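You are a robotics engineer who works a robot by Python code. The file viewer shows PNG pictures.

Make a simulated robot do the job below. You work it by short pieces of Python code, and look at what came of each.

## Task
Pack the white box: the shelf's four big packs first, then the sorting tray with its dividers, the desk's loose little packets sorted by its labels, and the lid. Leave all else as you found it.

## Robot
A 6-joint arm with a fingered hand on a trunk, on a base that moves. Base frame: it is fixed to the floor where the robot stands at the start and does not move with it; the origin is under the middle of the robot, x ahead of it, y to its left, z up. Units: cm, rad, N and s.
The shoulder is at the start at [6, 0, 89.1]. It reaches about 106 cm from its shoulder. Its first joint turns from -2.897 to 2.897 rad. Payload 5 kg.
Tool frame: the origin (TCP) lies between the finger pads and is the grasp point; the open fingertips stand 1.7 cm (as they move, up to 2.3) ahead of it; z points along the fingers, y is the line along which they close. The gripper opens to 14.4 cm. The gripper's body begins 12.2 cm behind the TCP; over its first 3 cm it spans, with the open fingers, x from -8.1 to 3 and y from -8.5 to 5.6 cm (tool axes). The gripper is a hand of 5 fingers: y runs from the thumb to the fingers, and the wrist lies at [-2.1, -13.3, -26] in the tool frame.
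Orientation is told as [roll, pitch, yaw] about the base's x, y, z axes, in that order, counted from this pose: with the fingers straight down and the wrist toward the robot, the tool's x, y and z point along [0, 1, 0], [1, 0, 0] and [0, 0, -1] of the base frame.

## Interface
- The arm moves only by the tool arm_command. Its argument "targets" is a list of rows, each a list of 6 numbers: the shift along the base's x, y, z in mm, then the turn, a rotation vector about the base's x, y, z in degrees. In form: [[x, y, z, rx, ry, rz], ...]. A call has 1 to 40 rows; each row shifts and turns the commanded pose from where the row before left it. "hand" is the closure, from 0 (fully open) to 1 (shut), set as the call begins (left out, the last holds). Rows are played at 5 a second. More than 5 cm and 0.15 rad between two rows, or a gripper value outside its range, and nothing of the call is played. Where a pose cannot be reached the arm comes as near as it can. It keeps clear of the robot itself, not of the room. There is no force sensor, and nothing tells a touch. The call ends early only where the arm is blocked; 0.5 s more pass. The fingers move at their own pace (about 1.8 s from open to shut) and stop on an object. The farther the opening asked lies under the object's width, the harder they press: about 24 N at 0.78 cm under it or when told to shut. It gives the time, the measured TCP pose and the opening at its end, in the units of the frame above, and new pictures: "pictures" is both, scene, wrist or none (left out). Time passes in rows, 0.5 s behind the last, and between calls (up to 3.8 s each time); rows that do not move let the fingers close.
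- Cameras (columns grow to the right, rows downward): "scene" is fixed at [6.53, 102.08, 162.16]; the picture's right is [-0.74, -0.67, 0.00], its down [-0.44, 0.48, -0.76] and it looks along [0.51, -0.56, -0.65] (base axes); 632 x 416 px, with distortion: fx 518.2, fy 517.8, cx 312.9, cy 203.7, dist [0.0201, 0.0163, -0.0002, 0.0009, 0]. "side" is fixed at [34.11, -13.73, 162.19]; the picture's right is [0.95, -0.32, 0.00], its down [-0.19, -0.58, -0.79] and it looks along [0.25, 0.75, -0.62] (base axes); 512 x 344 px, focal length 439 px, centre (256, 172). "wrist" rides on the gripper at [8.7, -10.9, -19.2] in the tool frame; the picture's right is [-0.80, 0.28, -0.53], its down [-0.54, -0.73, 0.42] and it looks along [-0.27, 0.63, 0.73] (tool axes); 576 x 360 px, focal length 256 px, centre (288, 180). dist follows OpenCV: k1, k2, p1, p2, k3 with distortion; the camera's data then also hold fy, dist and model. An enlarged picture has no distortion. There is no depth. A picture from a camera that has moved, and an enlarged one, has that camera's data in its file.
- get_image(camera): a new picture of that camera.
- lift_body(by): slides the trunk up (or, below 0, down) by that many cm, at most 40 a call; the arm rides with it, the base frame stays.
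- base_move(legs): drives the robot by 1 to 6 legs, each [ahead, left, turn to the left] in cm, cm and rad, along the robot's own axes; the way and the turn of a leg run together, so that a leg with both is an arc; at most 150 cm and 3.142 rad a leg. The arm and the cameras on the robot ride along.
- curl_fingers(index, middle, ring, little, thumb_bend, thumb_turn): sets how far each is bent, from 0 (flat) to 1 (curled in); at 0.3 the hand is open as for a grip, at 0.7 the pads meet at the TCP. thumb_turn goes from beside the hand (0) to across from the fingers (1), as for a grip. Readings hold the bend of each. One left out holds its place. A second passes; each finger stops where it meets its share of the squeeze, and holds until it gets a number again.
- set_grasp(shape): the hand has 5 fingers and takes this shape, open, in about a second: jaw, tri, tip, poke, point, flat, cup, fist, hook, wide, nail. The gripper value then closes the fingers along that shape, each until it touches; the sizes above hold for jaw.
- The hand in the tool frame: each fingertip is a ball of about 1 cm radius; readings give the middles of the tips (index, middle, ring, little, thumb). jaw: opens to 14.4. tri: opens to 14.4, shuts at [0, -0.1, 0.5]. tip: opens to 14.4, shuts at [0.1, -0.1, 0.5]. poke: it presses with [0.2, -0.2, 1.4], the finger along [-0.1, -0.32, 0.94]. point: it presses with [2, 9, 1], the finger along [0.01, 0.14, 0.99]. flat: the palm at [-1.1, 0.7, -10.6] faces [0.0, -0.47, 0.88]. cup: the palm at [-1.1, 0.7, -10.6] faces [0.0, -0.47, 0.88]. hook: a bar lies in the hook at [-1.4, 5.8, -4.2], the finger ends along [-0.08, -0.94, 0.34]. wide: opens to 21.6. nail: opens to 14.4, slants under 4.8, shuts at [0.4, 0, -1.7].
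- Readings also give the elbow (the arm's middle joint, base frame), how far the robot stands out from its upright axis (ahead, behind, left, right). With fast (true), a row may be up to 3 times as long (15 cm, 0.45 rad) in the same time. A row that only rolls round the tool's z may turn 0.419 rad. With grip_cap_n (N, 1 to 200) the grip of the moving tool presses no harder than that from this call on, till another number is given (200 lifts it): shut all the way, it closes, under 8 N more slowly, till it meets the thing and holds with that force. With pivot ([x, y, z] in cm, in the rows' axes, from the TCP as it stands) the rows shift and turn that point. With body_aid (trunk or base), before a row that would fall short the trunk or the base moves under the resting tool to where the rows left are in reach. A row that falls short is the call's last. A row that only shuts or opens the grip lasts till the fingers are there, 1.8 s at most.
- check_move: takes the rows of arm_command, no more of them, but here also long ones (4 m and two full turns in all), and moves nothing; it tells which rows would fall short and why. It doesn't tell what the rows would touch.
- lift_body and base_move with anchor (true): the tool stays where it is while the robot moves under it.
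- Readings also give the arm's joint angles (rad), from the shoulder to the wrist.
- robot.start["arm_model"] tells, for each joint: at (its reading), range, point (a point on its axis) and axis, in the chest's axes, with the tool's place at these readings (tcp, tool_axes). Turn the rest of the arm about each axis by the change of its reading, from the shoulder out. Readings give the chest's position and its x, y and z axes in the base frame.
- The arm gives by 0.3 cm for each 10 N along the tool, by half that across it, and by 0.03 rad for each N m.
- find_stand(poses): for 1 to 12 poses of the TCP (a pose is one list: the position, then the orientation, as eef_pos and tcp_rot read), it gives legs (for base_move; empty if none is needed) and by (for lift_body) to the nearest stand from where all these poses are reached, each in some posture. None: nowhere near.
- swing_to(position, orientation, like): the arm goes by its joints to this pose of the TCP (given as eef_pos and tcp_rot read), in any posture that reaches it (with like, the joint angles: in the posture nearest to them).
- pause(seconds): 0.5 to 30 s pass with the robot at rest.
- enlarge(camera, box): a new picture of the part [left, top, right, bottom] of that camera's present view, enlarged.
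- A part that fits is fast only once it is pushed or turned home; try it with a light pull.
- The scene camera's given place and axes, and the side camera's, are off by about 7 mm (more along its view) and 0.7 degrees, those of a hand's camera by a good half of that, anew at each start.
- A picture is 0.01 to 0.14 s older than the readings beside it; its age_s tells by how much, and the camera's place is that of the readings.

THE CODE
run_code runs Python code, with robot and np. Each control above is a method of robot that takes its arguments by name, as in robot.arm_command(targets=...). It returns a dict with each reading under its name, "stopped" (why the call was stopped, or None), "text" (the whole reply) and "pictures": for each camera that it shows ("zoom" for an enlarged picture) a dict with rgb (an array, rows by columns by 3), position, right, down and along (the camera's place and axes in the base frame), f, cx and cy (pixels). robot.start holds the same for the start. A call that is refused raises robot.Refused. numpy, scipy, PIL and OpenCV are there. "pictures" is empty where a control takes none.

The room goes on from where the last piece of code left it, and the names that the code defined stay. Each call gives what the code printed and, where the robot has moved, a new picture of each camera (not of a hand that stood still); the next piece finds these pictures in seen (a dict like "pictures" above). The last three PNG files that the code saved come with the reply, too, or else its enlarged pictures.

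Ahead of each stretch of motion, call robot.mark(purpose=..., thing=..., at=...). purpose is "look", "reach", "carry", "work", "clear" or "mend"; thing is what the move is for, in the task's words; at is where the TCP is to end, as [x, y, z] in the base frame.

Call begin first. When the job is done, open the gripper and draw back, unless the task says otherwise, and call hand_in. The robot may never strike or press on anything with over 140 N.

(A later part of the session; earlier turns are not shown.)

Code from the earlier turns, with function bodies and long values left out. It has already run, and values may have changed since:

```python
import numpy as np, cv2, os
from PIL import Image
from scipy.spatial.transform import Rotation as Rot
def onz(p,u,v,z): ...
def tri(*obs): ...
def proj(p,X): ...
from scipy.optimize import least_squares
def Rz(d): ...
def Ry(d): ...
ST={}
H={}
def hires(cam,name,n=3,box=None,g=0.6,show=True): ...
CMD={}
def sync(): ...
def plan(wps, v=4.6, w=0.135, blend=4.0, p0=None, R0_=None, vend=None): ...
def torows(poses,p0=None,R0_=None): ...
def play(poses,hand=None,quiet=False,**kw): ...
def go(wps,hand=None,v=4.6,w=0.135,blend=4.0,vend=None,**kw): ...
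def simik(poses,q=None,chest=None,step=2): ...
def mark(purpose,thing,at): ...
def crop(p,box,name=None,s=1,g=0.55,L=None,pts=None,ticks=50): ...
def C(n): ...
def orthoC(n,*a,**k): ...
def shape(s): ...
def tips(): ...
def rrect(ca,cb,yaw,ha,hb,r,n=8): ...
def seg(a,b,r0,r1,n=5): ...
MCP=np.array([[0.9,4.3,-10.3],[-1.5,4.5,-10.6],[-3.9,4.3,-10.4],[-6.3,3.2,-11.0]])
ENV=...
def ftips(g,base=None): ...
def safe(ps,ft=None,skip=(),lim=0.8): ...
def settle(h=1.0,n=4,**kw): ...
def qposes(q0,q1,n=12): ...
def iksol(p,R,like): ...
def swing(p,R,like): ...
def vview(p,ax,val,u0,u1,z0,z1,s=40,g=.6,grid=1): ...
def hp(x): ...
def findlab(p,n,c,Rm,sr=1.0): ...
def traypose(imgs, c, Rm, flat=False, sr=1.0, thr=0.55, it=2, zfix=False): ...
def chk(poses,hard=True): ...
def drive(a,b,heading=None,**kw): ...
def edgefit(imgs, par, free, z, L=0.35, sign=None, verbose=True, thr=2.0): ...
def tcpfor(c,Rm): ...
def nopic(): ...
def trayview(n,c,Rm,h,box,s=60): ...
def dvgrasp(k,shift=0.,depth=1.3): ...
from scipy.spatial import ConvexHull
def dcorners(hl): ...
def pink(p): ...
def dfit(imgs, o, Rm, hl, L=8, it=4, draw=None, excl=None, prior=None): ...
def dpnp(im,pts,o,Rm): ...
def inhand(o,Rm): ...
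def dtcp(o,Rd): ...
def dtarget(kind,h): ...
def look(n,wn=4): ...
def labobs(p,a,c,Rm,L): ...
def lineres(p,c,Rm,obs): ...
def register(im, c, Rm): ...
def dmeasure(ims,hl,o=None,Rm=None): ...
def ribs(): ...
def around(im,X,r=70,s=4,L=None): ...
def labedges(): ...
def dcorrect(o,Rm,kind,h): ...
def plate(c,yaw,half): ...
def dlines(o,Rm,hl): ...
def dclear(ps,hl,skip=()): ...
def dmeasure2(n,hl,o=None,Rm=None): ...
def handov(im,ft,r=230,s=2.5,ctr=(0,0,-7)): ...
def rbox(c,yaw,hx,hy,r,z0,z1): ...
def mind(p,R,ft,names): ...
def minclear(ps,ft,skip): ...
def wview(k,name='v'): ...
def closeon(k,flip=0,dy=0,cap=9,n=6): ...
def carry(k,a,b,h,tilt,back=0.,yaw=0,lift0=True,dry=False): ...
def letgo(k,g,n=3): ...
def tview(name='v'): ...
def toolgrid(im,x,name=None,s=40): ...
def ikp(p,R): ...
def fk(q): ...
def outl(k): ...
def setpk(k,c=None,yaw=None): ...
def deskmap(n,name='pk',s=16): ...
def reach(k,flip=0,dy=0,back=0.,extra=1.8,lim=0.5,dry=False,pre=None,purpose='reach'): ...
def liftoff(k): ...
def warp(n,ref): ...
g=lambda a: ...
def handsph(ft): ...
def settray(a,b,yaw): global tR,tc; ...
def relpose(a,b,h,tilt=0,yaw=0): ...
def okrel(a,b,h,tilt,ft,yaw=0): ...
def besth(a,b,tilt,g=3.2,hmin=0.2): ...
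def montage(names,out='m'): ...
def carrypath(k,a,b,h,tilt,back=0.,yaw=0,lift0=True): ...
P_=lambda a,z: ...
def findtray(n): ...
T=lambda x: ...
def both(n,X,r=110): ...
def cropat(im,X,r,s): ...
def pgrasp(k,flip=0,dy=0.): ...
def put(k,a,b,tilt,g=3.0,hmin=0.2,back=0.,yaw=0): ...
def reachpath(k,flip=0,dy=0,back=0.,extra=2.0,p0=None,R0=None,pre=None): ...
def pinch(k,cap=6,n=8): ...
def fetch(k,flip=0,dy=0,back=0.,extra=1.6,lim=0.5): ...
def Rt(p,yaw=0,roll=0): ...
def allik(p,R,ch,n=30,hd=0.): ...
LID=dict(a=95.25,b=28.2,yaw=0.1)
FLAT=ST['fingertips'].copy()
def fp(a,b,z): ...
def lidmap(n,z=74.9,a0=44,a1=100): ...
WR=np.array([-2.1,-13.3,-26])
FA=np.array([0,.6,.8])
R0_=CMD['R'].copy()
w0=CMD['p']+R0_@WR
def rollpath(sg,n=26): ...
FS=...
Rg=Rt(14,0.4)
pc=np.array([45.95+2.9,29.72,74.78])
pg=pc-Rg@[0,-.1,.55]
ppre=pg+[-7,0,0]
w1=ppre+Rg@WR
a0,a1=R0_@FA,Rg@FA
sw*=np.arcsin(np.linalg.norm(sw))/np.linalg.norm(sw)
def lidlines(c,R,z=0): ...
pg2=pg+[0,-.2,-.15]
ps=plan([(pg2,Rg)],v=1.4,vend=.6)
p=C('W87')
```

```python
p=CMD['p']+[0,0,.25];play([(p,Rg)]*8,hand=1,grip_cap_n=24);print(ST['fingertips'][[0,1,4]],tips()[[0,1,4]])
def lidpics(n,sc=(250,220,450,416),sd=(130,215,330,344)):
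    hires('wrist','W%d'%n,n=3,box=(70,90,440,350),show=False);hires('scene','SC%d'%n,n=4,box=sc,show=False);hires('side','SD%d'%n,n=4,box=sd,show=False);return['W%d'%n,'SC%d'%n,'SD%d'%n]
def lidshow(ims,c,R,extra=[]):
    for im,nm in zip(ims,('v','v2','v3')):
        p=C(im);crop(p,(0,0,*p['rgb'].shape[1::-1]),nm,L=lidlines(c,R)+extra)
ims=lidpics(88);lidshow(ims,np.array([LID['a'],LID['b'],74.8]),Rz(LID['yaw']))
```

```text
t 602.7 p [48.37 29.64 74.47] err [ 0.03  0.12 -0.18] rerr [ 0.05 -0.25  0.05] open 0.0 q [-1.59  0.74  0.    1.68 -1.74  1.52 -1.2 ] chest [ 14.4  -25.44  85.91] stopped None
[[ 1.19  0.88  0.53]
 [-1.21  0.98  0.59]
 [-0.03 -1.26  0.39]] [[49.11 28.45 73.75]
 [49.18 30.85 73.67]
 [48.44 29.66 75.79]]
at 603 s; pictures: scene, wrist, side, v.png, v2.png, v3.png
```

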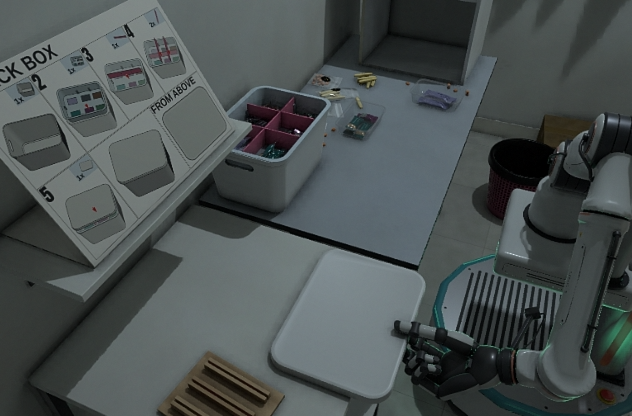

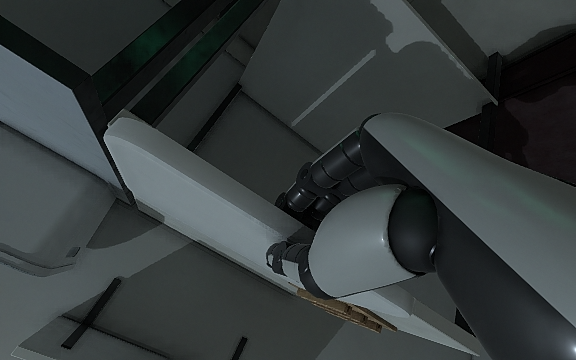

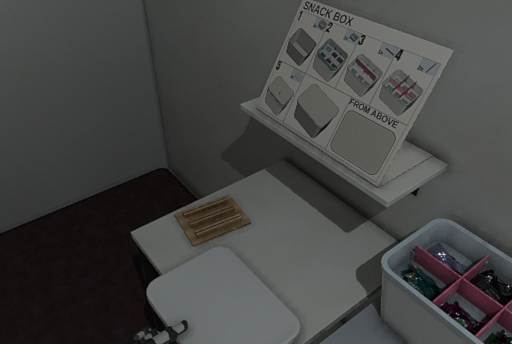

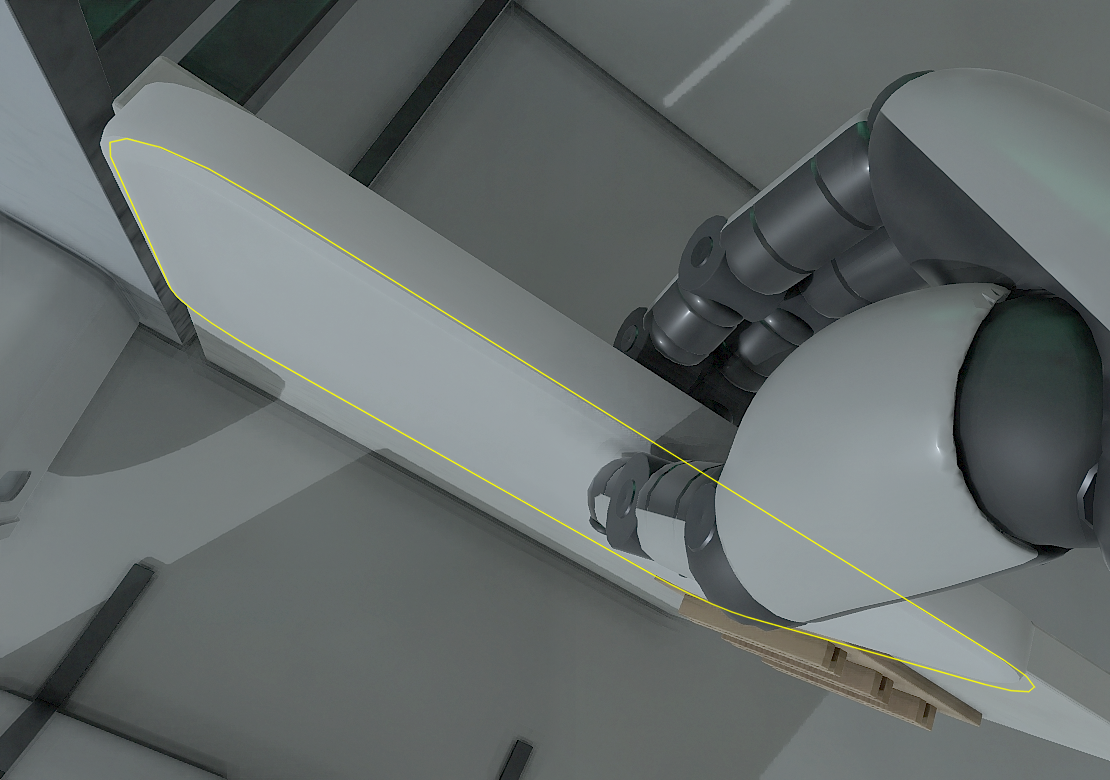

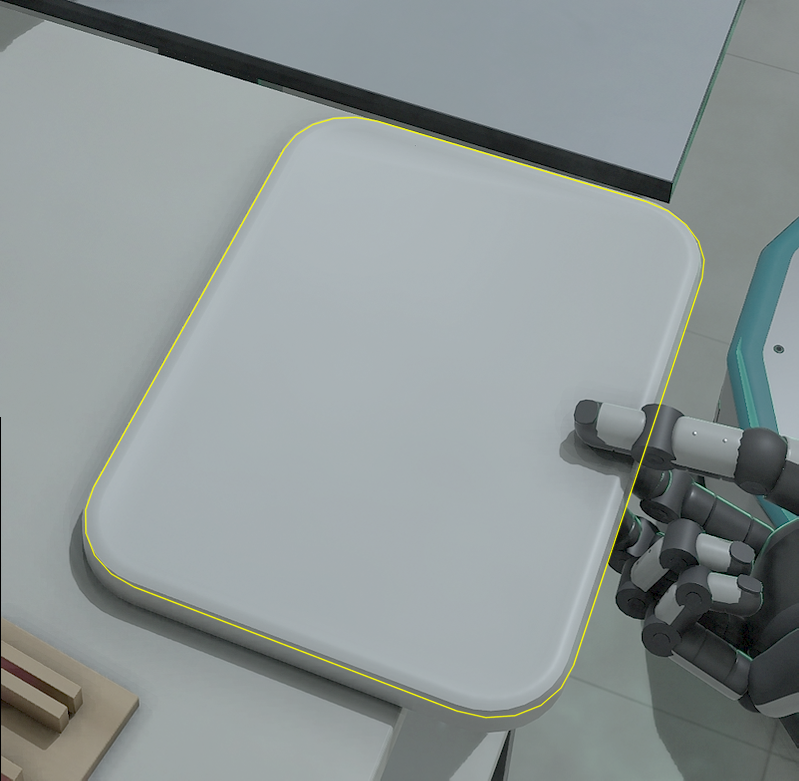

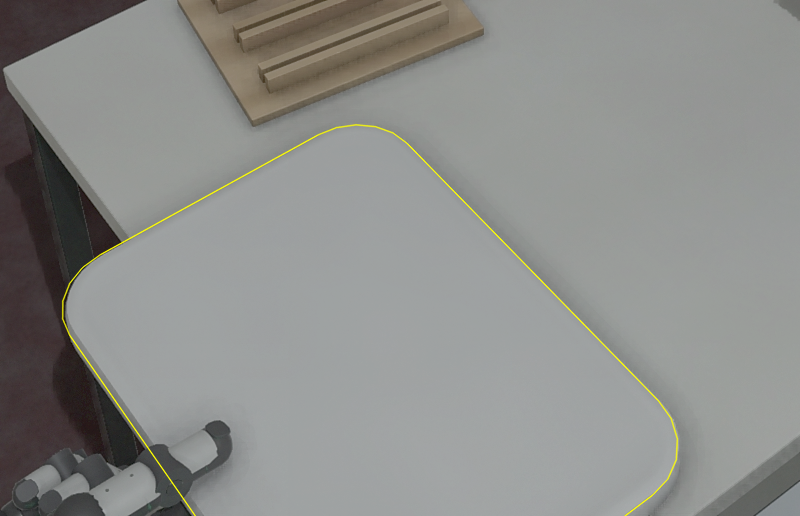

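```python
def lidpts(dims):
    ta,tb,tr,ba,bb,br,hh=dims
    A=rrect(0,0,0,ta,tb,tr,6);Bq=rrect(0,0,0,ba,bb,br,6);return np.vstack([np.c_[A,np.zeros(len(A))],np.c_[Bq,np.full(len(Bq),-hh)]])
LD=np.array([12.1,16.45,4.1,12.25,16.62,4.25,1.55])
def lidfit(ims,c,R,Ls=(25,12,6,4),fitdims=False,mask=True,fixed=None):
    global LD
    c=np.array(c,float);cams={i:C(i) for i in ims};G={i:cv2.GaussianBlur(np.sqrt(H[i]['rgb'].astype(np.float32)),(0,0),1.2) for i in ims};dims=LD.copy()
    S_,N=handsph(ST['fingertips']);HP=ST['p']+S_[:,:3]@ST['R'].T
    for L_ in Ls:
        K=lidpts(dims);obs=[]
        for im in ims:
            p=cams[im];uv=proj(p,c+K@R.T);hv=ConvexHull(uv).vertices;a=G[im];cen=uv[hv].mean(0);dep=(HP-p['position'])@p['along'];ok=dep>3
            hu=proj(p,HP[ok]);hr=p['f']*(S_[ok,3]+.5)/dep[ok]
            for i,j in zip(hv,np.roll(hv,-1)):
                d=uv[j]-uv[i];ln=np.linalg.norm(d)
                if ln<4:continue
                n=np.array([d[1],-d[0]])/ln
                if n@(uv[i]-cen)<0:n=-n
                t=np.arange(-L_,L_+.1,.5);m=max(1,int(ln/12))
                for s in(np.arange(m)+.5)/m:
                    x0=uv[i]+d*s;q=x0+t[:,None]*n
                    if q.min()<3 or q[:,0].max()>a.shape[1]-4 or q[:,1].max()>a.shape[0]-4:continue
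                    if mask and (np.linalg.norm(hu-x0,axis=1)<hr).any():continue
                    v=cv2.remap(a,q[None,:,0].astype(np.float32),q[None,:,1].astype(np.float32),cv2.INTER_LINEAR)[0];gr=np.linalg.norm(np.gradient(v,axis=0),axis=1)*np.exp(-.5*(t/L_)**2)
                    k=gr.argmax()
                    if k<2 or k>len(t)-3 or gr[k]<.035:continue
                    w_=gr[k-2:k+3]**2;obs.append((im,i,j,x0+n*(t[k-2:k+3]@w_/w_.sum())))
        def un(x):return c+x[:3],Rot.from_rotvec(x[3:6]).as_matrix()@R,dims+(x[6:] if fitdims else 0)
        def f(x):
            cc,RR,dd=un(x);KK=lidpts(dd) if fitdims else K;U={im:proj(cams[im],cc+KK@RR.T) for im in ims};r=[]
            for im,i,j,q in obs:
                d=U[im][j]-U[im][i];e=q-U[im][i];r.append((d[0]*e[1]-d[1]*e[0])/np.hypot(*d))
            return np.r_[r,x[:6]*.05,x[6:]*3,[] if fixed is None else fixed(cc,RR)]
        s=least_squares(f,np.zeros(13 if fitdims else 6),loss='cauchy',f_scale=max(1,L_/6));c,R,dims=un(s.x)
    r=s.fun[:len(obs)];print({im:(sum(1 for x in obs if x[0]==im),round(float(np.median([abs(e) for e,x in zip(r,obs) if x[0]==im] or [9])),2)) for im in ims},c,Rot.from_matrix(R).as_euler('xyz',degrees=True),dims if fitdims else '')
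    if fitdims:LD=dims
    return c,R
def lidlines(c,R,z=0):
    K=c+lidpts(LD)@R.T;n=len(K)//2;return [(K[o+i],K[o+(i+1)%n]) for o in(0,n) for i in range(n)]
lc,lR=lidfit(['SC88','SD88','W88'],[58.2,29.8,74.85],Rz(.4),Ls=(6,4,3),fitdims=True)
p0=CMD['p'].copy();mark('carry','lid',(81,-7,93));Rup=Ry(-3)@Rg
lo,lr=ST['R'].T@(lc-ST['p']),ST['R'].T@lR
play(plan([(p0+[0,0,5],Rup)],v=1.3,w=.03,vend=.6));print(ST['fingertips'][[0,1,4]])
ims=lidpics(89);lc,lR=lidfit(ims,ST['p']+ST['R']@lo,ST['R']@lr,Ls=(50,25,12,6,4));lidshow(ims,lc,lR)
```

```text
{'SC88': (125, 0.11), 'SD88': (77, 0.14), 'W88': (89, 0.08)} [58.37 29.74 74.84] [-0.19  0.43  0.38] [12.13 16.51  3.98 12.18 16.43  3.98  1.84]
t 604.4 p [48.42 29.78 79.52] err [ 0.08  0.26 -0.13] rerr [-0.21 -0.01  0.08] open 0.0 q [-1.59  0.68  0.    1.68 -1.78  1.59 -1.29] chest [ 14.41 -25.45  85.91] stopped None
[[ 1.19  0.76  0.68]
 [-1.17  0.94  0.52]
 [-0.03 -1.26  0.39]]
{'W89': (52, 1.5), 'SC89': (124, 0.58), 'SD89': (74, 0.67)} [58.4  29.54 80.58] [-0.35 -3.33  3.16]
at 604 s; pictures: scene, wrist, side, v.png, v2.png, v3.png
```

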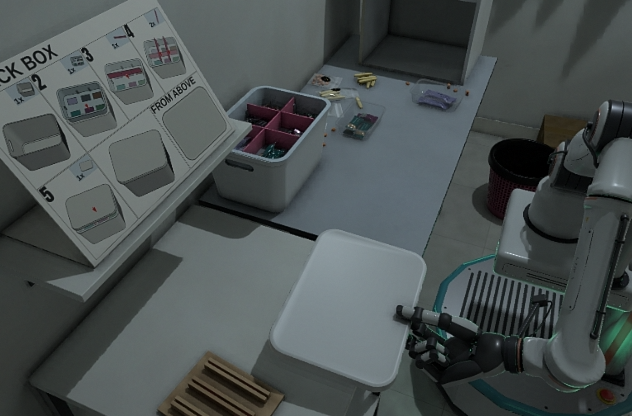

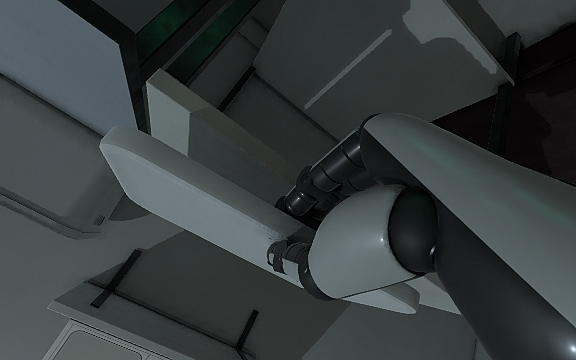

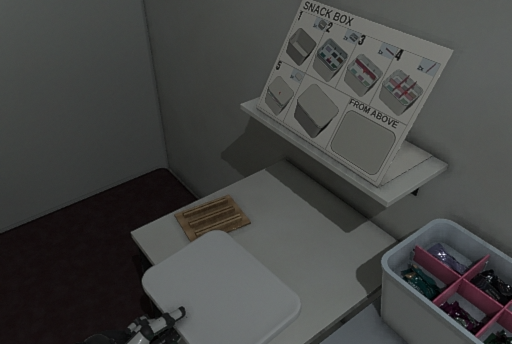

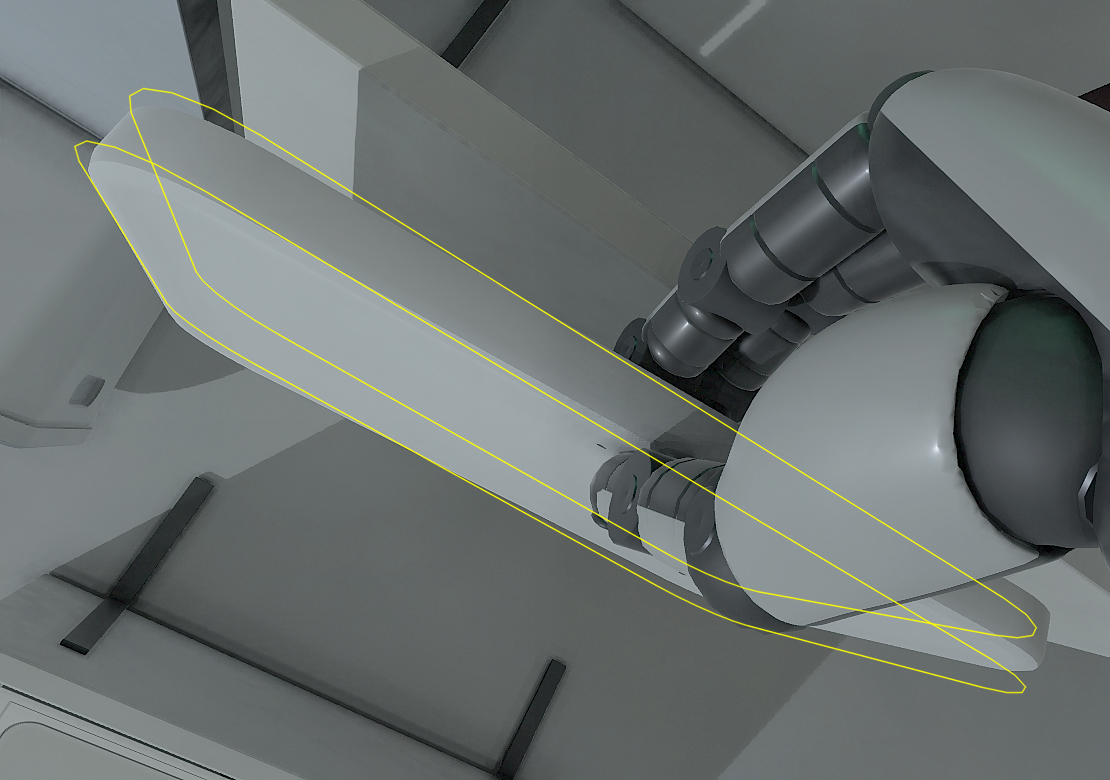

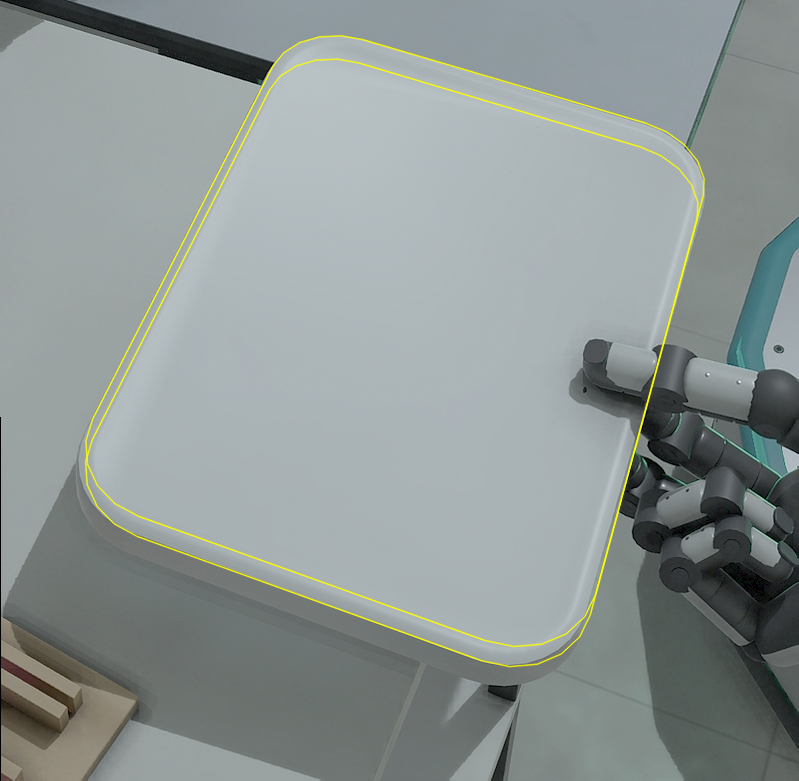

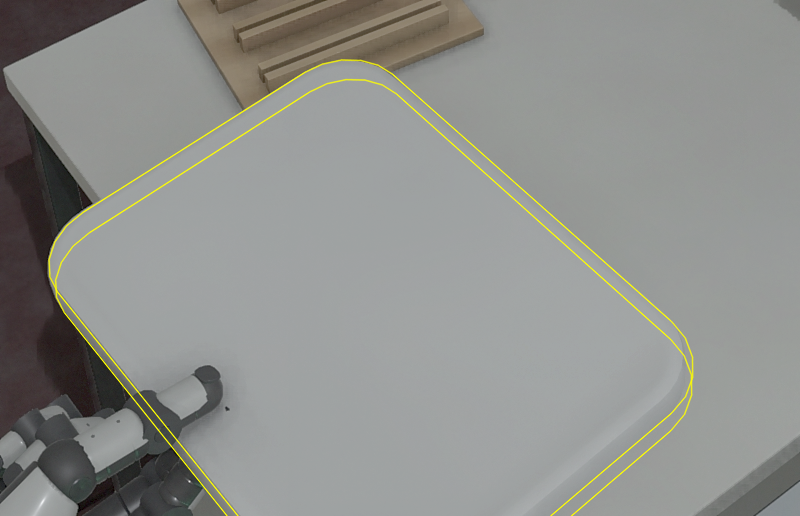

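```python
def lidfit(ims,c,R,Ls=(10,6,4,3),fitdims=False,mask=True,fixed=None,quiet=False):
    global LD
    c=np.array(c,float);cams={i:C(i) for i in ims};G={i:cv2.GaussianBlur(np.sqrt(H[i]['rgb'].astype(np.float32)),(0,0),1.2) for i in ims};dims=LD.copy()
    S_,N=handsph(ST['fingertips']);HP=ST['p']+S_[:,:3]@ST['R'].T
    for L_ in Ls:
        K=lidpts(dims);obs=[];nn=len(K)//2
        for im in ims:
            p=cams[im];Kw=c+K@R.T;uv=proj(p,Kw);hv=ConvexHull(uv).vertices;a=G[im];cen=uv[hv].mean(0);dep=(HP-p['position'])@p['along'];ok=dep>3
            hu=proj(p,HP[ok]);hr=p['f']*(S_[ok,3]+.5)/dep[ok]
            E=list(zip(hv,np.roll(hv,-1)));hs={frozenset(e) for e in E}
            for i in range(nn):
                j=(i+1)%nn
                if frozenset((i,j)) not in hs and frozenset((i+nn,j+nn)) in hs:
                    d=uv[j]-uv[i];e=uv[i+nn]-uv[i]
                    if abs(d[0]*e[1]-d[1]*e[0])/max(np.hypot(*d),1e-6)>2.2*min(L_,6):E.append((i,j))
            for i,j in E:
                d=uv[j]-uv[i];ln=np.linalg.norm(d)
                if ln<4:continue
                n=np.array([d[1],-d[0]])/ln
                t=np.arange(-L_,L_+.1,.5);m=max(1,int(ln/12))
                for s in(np.arange(m)+.5)/m:
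                    x0=uv[i]+d*s;q=x0+t[:,None]*n
                    if q.min()<3 or q[:,0].max()>a.shape[1]-4 or q[:,1].max()>a.shape[0]-4:continue
                    if mask and len(hu) and (np.linalg.norm(hu-x0,axis=1)<hr).any():continue
                    v=cv2.remap(a,q[None,:,0].astype(np.float32),q[None,:,1].astype(np.float32),cv2.INTER_LINEAR)[0];gr=np.linalg.norm(np.gradient(v,axis=0),axis=1)*np.exp(-.5*(t/L_)**2)
                    k=gr.argmax()
                    if k<2 or k>len(t)-3 or gr[k]<.03:continue
                    w_=gr[k-2:k+3]**2;obs.append((im,i,j,x0+n*(t[k-2:k+3]@w_/w_.sum())))
        def un(x):return c+x[:3],Rot.from_rotvec(x[3:6]).as_matrix()@R,dims+(x[6:] if fitdims else 0)
        def f(x):
            cc,RR,dd=un(x);KK=lidpts(dd) if fitdims else K;U={im:proj(cams[im],cc+KK@RR.T) for im in ims};r=[]
            for im,i,j,q in obs:
                d=U[im][j]-U[im][i];e=q-U[im][i];r.append((d[0]*e[1]-d[1]*e[0])/np.hypot(*d))
            return np.r_[r,x[:6]*.05,x[6:]*3,[] if fixed is None else fixed(cc,RR)]
        s=least_squares(f,np.zeros(13 if fitdims else 6),loss='cauchy',f_scale=max(1,L_/4));c,R,dims=un(s.x)
    r=s.fun[:len(obs)];print({im:(sum(1 for x in obs if x[0]==im),round(float(np.median([abs(e) for e,x in zip(r,obs) if x[0]==im] or [9])),2)) for im in ims},c,Rot.from_matrix(R).as_euler('xyz',degrees=True),dims if fitdims else '')
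    if fitdims:LD=dims
    return c,R
LD=np.array([12.15,16.5,4.0,12.2,16.55,4.05,1.55])
for st in(0,2,-2):
    lc,lR=lidfit(['SC89','SD89'],ST['p']+ST['R']@lo,Ry(st)@ST['R']@lr,Ls=(14,10,6,4))
lc,lR=lidfit(['SC89','SD89'],lc,lR,Ls=(4,3),fitdims=True)
lidshow(ims,lc,lR)
```

```text
{'SC89': (176, 0.5), 'SD89': (103, 0.39)} [58.39 30.19 80.47] [-2.79 -3.21  2.56] 
{'SC89': (137, 0.3), 'SD89': (83, 0.67)} [58.38 29.53 80.5 ] [-0.39 -3.76  3.16] 
{'SC89': (176, 0.48), 'SD89': (103, 0.42)} [58.4  30.19 80.47] [-2.79 -3.21  2.56] 
{'SC89': (179, 0.11), 'SD89': (117, 0.21)} [58.42 30.17 80.56] [-2.52 -3.28  2.63] [12.08 16.47  3.92 12.14 16.41  3.89  2.09]
at 604 s; pictures: v.png, v2.png, v3.png
```

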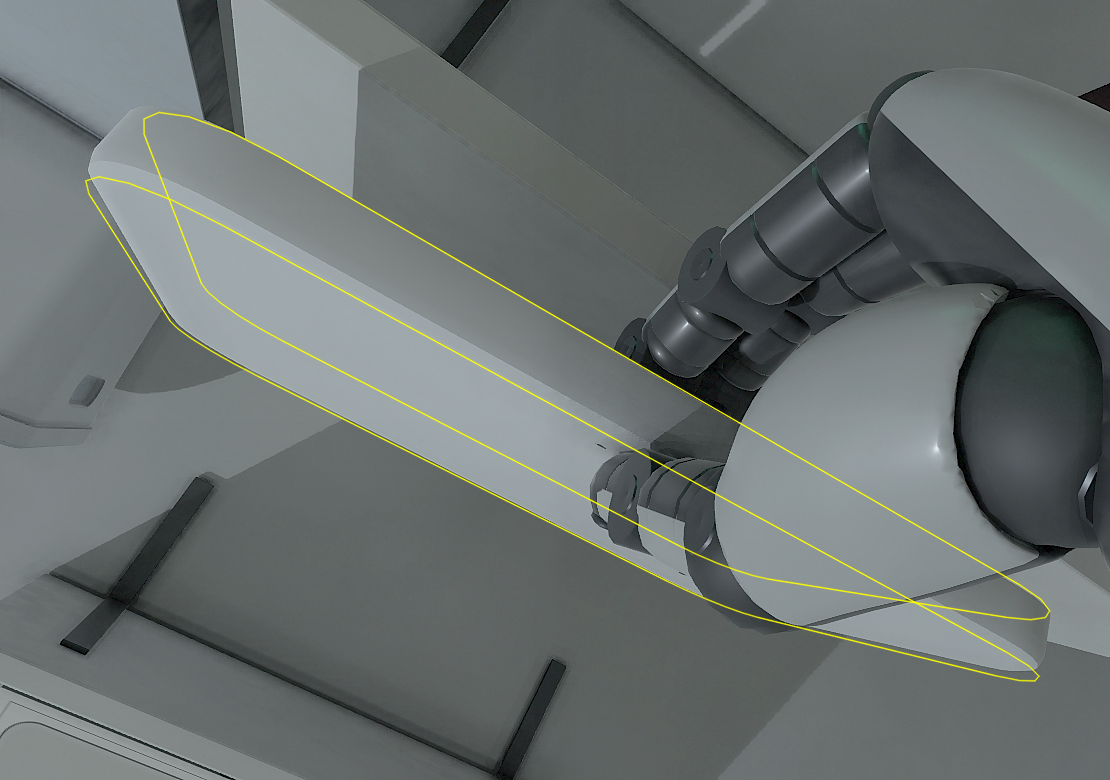

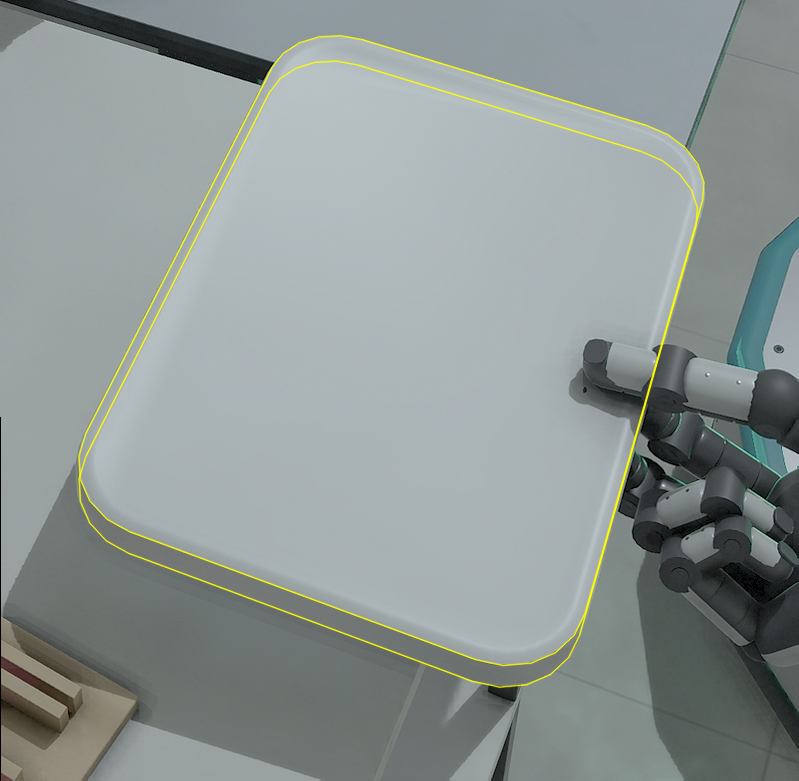

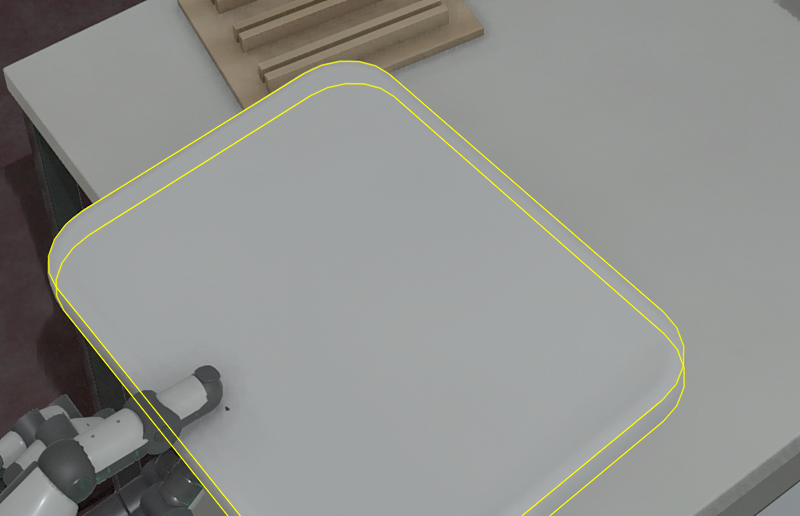

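```python
LD=np.array([12.12,16.48,3.95,12.16,16.46,3.95,1.9]);lc,lR=lidfit(['SC89','SD89'],lc,lR,Ls=(4,3))
lo,lr=ST['R'].T@(lc-ST['p']),ST['R'].T@lR
hires('scene','SC90',n=6,box=(195,70,345,215),show=False);hires('side','SD90',n=6,box=(370,200,512,344),show=False)
def boxl(a,b,yaw,z,ha=11.87,hb=16.27,r=4.0):
    P=rrect(a,b,yaw,ha,hb,r,8);P=np.c_[P,np.full(len(P),z)];return [(P[i],P[(i+1)%len(P)]) for i in range(len(P))]
print(edgefit(['SC90','SD90'],[95.4,-7.1,-.5,10.7,15.07,3.0],[0,1,2],91.53),edgefit(['SC90','SD90'],[95.4,-7.1,-.5,11.65,16.0,3.9],[0,1,2,3,4,5],91.53,L=.2))
rows=[]
for ims_,bx in[(('SC0','SD0'),(96.86,-7.04,-.1)),(('SC90','SD90'),(95.4,-7.1,-.45))]:
    Lb=boxl(*bx,91.25)+boxl(*bx,89.7);c0=np.array([bx[0],bx[1],90.5]);row=[]
    for im,X in[(ims_[0],c0+[-10,14.5,0]),(ims_[0],c0+[-10.5,-14.5,0]),(ims_[1],c0+[-10.5,14.5,0]),(ims_[1],c0+[10,14.5,0])]:
        r=int(70*H[im]['f']/H['SC90' if im[1]=='C' else 'SD90']['f']);row.append(cv2.resize(around(im,X,r=r,s=210/r,L=Lb),(420,420)))
    rows.append(np.hstack(row))
Image.fromarray(np.vstack(rows)).save('v.png')
```

```text
{'SC89': (178, 0.44), 'SD89': (117, 0.41)} [58.4  30.17 80.54] [-2.56 -3.14  2.56] 
['SC90', 'SD90'] [95.38 -7.1  -0.46 10.7  15.07  3.  ] 220 med 0.035
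['SC90', 'SD90'] [95.38 -7.07 -0.44 11.71 16.1   3.81] 173 med 0.021
[95.38 -7.1  -0.46 10.7  15.07  3.  ] [95.38 -7.07 -0.44 11.71 16.1   3.81]
at 604 s; pictures: v.png
```

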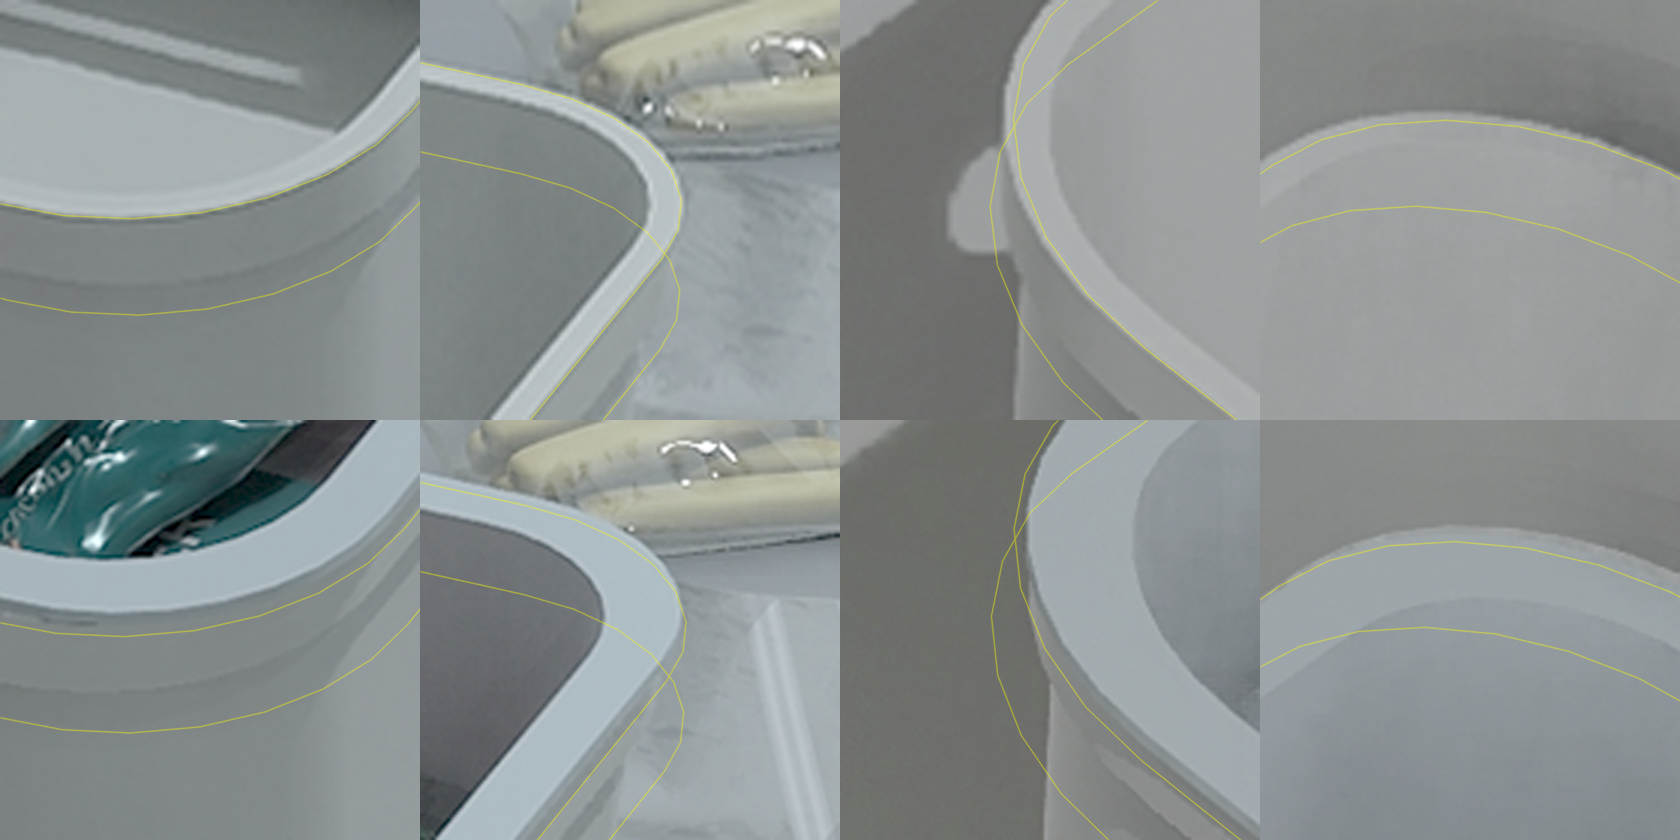

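```python
import inspect
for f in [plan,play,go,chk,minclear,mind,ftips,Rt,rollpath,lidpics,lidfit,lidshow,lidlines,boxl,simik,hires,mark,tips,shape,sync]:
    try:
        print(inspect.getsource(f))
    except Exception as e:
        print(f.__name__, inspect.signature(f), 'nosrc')
print(ST)
print(lo,lr,LD)
print(ENV.keys() if hasattr(ENV,'keys') else ENV)
```

```text
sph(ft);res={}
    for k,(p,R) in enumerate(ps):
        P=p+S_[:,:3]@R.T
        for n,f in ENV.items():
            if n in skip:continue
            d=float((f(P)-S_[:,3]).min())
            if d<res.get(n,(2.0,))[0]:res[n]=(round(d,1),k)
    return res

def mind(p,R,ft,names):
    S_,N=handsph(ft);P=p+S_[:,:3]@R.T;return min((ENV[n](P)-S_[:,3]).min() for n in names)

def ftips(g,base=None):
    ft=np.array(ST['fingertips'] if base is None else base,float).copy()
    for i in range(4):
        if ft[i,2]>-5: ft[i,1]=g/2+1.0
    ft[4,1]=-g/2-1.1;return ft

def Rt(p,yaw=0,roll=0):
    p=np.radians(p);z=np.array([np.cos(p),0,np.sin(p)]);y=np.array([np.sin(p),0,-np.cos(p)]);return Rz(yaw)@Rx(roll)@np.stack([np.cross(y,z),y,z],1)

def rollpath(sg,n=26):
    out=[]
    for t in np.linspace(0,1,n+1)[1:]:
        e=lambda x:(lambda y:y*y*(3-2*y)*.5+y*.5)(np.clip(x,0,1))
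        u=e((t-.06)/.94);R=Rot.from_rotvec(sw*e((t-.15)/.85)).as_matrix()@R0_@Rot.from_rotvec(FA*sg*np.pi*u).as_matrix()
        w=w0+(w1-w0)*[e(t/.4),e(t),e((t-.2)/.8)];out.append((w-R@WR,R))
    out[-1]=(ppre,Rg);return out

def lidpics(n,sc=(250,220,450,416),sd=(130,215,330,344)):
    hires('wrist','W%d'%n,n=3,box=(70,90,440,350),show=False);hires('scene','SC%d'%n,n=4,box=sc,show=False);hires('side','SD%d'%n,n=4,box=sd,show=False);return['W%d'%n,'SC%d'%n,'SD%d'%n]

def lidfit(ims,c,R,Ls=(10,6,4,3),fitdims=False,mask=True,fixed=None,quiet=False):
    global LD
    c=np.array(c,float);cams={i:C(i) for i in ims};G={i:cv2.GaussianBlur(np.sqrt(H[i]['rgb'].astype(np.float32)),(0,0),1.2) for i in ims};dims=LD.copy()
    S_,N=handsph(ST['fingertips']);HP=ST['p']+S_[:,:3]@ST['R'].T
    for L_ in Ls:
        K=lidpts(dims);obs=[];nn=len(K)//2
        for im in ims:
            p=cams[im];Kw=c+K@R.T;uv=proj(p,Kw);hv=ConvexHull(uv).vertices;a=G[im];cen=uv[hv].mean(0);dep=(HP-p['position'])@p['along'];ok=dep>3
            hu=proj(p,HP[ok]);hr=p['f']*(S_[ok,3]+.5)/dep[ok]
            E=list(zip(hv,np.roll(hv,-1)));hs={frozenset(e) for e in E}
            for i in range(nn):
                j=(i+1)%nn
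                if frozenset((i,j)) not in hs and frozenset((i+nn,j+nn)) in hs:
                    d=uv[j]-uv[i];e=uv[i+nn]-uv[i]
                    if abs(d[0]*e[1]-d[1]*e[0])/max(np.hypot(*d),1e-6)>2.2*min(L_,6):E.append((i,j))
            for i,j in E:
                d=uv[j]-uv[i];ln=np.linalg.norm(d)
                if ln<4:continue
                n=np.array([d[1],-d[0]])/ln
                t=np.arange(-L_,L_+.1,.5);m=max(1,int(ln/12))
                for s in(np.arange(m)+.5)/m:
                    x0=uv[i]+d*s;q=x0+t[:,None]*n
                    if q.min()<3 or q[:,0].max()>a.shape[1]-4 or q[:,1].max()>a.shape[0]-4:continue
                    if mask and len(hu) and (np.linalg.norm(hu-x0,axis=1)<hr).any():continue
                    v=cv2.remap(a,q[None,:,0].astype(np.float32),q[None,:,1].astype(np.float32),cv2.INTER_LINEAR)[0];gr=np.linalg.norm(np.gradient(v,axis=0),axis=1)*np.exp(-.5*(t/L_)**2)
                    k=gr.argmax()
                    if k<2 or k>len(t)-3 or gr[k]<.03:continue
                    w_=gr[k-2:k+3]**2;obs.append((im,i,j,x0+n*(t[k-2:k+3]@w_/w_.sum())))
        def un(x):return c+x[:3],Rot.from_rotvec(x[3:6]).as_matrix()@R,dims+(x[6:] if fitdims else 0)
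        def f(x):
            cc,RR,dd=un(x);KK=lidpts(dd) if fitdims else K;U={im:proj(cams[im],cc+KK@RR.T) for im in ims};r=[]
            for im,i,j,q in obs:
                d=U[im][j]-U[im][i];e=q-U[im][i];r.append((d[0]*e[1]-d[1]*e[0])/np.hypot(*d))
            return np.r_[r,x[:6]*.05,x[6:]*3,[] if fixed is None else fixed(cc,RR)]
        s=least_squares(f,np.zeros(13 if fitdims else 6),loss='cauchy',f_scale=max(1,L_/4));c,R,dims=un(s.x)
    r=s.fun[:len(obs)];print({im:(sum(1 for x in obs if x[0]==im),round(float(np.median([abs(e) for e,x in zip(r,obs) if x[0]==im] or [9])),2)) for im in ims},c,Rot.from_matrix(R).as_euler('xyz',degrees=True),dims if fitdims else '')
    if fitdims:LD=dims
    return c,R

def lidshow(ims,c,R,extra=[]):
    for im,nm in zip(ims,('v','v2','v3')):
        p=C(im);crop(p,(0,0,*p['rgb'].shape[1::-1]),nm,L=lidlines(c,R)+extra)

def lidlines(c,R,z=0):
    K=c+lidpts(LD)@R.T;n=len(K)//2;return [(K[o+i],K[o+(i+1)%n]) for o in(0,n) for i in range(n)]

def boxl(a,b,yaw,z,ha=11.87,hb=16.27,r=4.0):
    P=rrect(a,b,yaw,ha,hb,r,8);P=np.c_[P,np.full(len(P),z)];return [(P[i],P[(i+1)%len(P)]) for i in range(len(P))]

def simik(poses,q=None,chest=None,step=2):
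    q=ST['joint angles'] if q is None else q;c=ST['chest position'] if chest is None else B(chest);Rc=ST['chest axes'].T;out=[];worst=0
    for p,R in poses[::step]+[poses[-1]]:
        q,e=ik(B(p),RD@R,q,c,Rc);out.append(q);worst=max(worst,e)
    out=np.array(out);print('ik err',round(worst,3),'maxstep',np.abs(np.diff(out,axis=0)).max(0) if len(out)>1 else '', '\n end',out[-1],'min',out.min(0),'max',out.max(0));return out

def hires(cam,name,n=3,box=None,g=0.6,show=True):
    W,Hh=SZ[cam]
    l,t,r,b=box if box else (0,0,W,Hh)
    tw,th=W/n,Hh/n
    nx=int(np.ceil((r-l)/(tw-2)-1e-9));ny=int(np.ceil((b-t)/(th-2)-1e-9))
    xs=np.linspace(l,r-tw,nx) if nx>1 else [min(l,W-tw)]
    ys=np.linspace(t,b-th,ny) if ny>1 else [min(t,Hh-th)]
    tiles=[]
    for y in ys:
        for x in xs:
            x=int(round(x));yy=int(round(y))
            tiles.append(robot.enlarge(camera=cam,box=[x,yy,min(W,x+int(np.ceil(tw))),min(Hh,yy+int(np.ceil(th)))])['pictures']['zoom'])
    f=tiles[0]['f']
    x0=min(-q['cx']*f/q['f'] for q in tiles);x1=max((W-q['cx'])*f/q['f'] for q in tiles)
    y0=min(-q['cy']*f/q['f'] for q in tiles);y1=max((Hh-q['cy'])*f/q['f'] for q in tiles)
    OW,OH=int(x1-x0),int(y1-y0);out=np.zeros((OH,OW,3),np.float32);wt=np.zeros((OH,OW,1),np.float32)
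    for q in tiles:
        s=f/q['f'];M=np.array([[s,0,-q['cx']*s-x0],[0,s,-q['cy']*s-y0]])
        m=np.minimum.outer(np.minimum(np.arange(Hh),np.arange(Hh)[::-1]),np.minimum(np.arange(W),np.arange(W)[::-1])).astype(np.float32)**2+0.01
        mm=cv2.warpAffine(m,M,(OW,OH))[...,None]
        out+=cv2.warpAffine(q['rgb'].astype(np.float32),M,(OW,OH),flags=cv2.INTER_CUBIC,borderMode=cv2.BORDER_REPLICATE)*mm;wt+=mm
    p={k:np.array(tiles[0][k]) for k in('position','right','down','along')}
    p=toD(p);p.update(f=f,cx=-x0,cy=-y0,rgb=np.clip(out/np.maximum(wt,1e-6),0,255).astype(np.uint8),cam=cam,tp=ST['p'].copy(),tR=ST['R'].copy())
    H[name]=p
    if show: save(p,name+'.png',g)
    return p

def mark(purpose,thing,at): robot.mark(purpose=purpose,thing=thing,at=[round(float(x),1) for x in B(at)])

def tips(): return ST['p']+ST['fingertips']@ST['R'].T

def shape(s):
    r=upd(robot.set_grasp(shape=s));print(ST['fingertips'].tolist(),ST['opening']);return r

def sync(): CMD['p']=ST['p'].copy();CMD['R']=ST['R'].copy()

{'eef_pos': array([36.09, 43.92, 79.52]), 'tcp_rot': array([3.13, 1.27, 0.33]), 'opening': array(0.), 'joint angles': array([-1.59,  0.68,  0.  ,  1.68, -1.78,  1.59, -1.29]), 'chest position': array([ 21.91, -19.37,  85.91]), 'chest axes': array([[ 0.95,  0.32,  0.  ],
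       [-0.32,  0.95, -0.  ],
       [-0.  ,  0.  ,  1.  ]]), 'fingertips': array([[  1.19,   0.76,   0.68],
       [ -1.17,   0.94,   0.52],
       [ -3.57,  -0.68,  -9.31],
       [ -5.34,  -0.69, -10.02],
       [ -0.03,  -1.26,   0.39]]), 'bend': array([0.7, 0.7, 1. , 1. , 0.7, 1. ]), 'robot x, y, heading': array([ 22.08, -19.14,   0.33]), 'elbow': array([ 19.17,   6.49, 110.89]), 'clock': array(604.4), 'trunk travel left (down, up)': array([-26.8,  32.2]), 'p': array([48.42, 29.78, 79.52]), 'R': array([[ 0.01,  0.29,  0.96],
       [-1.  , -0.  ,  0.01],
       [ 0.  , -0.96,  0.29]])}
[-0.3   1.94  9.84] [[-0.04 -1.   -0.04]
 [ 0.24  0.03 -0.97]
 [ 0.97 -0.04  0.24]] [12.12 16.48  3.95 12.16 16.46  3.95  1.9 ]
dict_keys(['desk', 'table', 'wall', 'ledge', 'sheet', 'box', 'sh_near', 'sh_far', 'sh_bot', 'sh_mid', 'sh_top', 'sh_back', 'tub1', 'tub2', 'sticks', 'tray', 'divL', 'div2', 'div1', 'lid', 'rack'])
at 604 s; pictures: none, as the robot has not moved
```

```python
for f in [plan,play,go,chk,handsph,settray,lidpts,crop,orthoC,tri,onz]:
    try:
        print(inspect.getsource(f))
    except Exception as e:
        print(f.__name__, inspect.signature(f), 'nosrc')
p=hires('scene','SCb',n=4,box=(195,60,360,215),show=False);crop(p,(780,240,1440,860),'v',L=boxl(95.6,-7.17,-.45,91.25))
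p=hires('side','SDb',n=4,box=(350,190,512,344),show=False);print(p['rgb'].shape);crop(p,(1400,760,2040,1370),'v2',L=boxl(95.6,-7.17,-.45,91.25))
```

```text
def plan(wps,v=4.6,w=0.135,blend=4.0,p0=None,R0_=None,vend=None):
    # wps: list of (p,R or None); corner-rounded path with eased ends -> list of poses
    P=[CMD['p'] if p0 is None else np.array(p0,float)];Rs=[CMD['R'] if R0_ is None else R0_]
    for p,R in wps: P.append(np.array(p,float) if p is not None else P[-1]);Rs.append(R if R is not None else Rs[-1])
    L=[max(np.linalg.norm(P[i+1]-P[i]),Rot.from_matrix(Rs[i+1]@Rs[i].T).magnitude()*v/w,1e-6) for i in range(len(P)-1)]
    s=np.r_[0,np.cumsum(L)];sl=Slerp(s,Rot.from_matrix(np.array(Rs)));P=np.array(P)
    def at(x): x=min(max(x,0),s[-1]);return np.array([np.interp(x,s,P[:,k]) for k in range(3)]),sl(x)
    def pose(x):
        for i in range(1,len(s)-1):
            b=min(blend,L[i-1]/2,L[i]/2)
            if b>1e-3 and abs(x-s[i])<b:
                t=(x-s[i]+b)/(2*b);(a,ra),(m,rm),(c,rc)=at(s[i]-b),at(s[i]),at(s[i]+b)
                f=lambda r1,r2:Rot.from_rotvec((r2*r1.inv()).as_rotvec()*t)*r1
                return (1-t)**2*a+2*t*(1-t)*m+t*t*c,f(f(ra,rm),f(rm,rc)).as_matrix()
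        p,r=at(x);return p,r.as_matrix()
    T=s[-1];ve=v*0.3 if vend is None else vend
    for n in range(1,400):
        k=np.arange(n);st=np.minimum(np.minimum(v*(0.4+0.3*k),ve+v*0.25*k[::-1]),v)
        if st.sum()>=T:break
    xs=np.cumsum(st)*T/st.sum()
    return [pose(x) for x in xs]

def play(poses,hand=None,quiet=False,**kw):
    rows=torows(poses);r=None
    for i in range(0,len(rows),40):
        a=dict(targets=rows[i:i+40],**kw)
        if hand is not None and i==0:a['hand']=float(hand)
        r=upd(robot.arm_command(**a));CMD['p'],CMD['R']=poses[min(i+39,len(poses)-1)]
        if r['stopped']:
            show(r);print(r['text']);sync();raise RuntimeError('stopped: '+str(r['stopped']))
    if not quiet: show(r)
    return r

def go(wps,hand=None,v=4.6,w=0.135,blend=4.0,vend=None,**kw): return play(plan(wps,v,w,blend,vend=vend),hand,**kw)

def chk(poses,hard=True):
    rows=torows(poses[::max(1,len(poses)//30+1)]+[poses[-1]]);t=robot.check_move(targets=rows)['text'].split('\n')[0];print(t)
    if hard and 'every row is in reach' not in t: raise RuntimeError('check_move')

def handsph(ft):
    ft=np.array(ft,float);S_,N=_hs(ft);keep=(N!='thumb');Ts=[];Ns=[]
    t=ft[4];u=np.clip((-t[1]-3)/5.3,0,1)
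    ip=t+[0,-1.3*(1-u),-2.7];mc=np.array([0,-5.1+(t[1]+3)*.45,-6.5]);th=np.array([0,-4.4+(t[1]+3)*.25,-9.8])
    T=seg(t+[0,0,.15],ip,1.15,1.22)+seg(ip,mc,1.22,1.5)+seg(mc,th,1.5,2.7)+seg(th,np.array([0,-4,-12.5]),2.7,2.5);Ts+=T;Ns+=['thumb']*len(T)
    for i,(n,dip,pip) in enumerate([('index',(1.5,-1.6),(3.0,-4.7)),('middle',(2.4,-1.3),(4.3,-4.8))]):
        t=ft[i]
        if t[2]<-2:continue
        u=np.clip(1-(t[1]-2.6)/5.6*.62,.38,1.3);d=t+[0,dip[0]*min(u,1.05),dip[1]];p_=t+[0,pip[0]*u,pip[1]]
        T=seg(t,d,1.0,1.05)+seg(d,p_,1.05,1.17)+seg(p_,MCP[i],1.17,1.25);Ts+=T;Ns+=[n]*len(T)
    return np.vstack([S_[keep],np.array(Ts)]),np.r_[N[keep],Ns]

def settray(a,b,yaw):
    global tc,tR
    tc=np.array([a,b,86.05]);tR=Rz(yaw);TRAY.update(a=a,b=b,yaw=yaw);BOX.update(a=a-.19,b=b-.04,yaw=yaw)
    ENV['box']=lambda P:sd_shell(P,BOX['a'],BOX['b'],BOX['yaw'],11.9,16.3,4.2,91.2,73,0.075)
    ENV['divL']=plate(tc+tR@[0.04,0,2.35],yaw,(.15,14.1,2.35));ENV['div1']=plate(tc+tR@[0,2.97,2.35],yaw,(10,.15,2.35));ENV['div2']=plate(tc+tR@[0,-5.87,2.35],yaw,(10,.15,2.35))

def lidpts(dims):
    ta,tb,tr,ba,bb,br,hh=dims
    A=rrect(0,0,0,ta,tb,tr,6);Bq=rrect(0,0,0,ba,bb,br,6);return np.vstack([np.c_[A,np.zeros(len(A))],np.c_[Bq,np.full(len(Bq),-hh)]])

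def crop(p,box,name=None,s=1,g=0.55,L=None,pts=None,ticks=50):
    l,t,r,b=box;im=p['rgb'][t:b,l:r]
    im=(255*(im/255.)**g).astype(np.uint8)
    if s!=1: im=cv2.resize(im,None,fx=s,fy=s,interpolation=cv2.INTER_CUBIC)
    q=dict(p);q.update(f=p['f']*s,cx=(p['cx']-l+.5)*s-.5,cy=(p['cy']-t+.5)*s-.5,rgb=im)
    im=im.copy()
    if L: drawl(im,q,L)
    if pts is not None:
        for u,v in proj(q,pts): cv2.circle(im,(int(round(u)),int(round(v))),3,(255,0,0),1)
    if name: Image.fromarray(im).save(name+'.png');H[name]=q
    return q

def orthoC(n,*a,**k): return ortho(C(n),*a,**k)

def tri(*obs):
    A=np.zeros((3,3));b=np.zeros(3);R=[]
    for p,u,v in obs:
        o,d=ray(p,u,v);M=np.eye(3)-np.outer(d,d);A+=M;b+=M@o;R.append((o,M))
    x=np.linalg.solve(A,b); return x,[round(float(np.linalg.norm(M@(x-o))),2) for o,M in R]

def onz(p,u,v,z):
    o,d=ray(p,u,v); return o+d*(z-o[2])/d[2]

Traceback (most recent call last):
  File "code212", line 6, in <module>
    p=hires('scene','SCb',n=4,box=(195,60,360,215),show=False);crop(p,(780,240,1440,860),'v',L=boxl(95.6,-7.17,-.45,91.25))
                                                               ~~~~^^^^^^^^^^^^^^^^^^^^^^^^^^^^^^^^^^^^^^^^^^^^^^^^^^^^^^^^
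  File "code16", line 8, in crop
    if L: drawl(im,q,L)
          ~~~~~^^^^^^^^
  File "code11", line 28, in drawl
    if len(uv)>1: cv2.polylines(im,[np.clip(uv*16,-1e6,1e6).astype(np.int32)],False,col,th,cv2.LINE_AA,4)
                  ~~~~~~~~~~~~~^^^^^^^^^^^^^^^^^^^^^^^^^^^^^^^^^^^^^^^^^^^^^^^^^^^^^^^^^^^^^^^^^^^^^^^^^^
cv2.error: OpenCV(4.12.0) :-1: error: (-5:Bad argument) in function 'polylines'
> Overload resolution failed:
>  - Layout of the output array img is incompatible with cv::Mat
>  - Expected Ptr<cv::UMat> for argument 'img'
at 604 s; pictures: 2072_zoom.png, 2073_zoom.png, 2074_zoom.png
```

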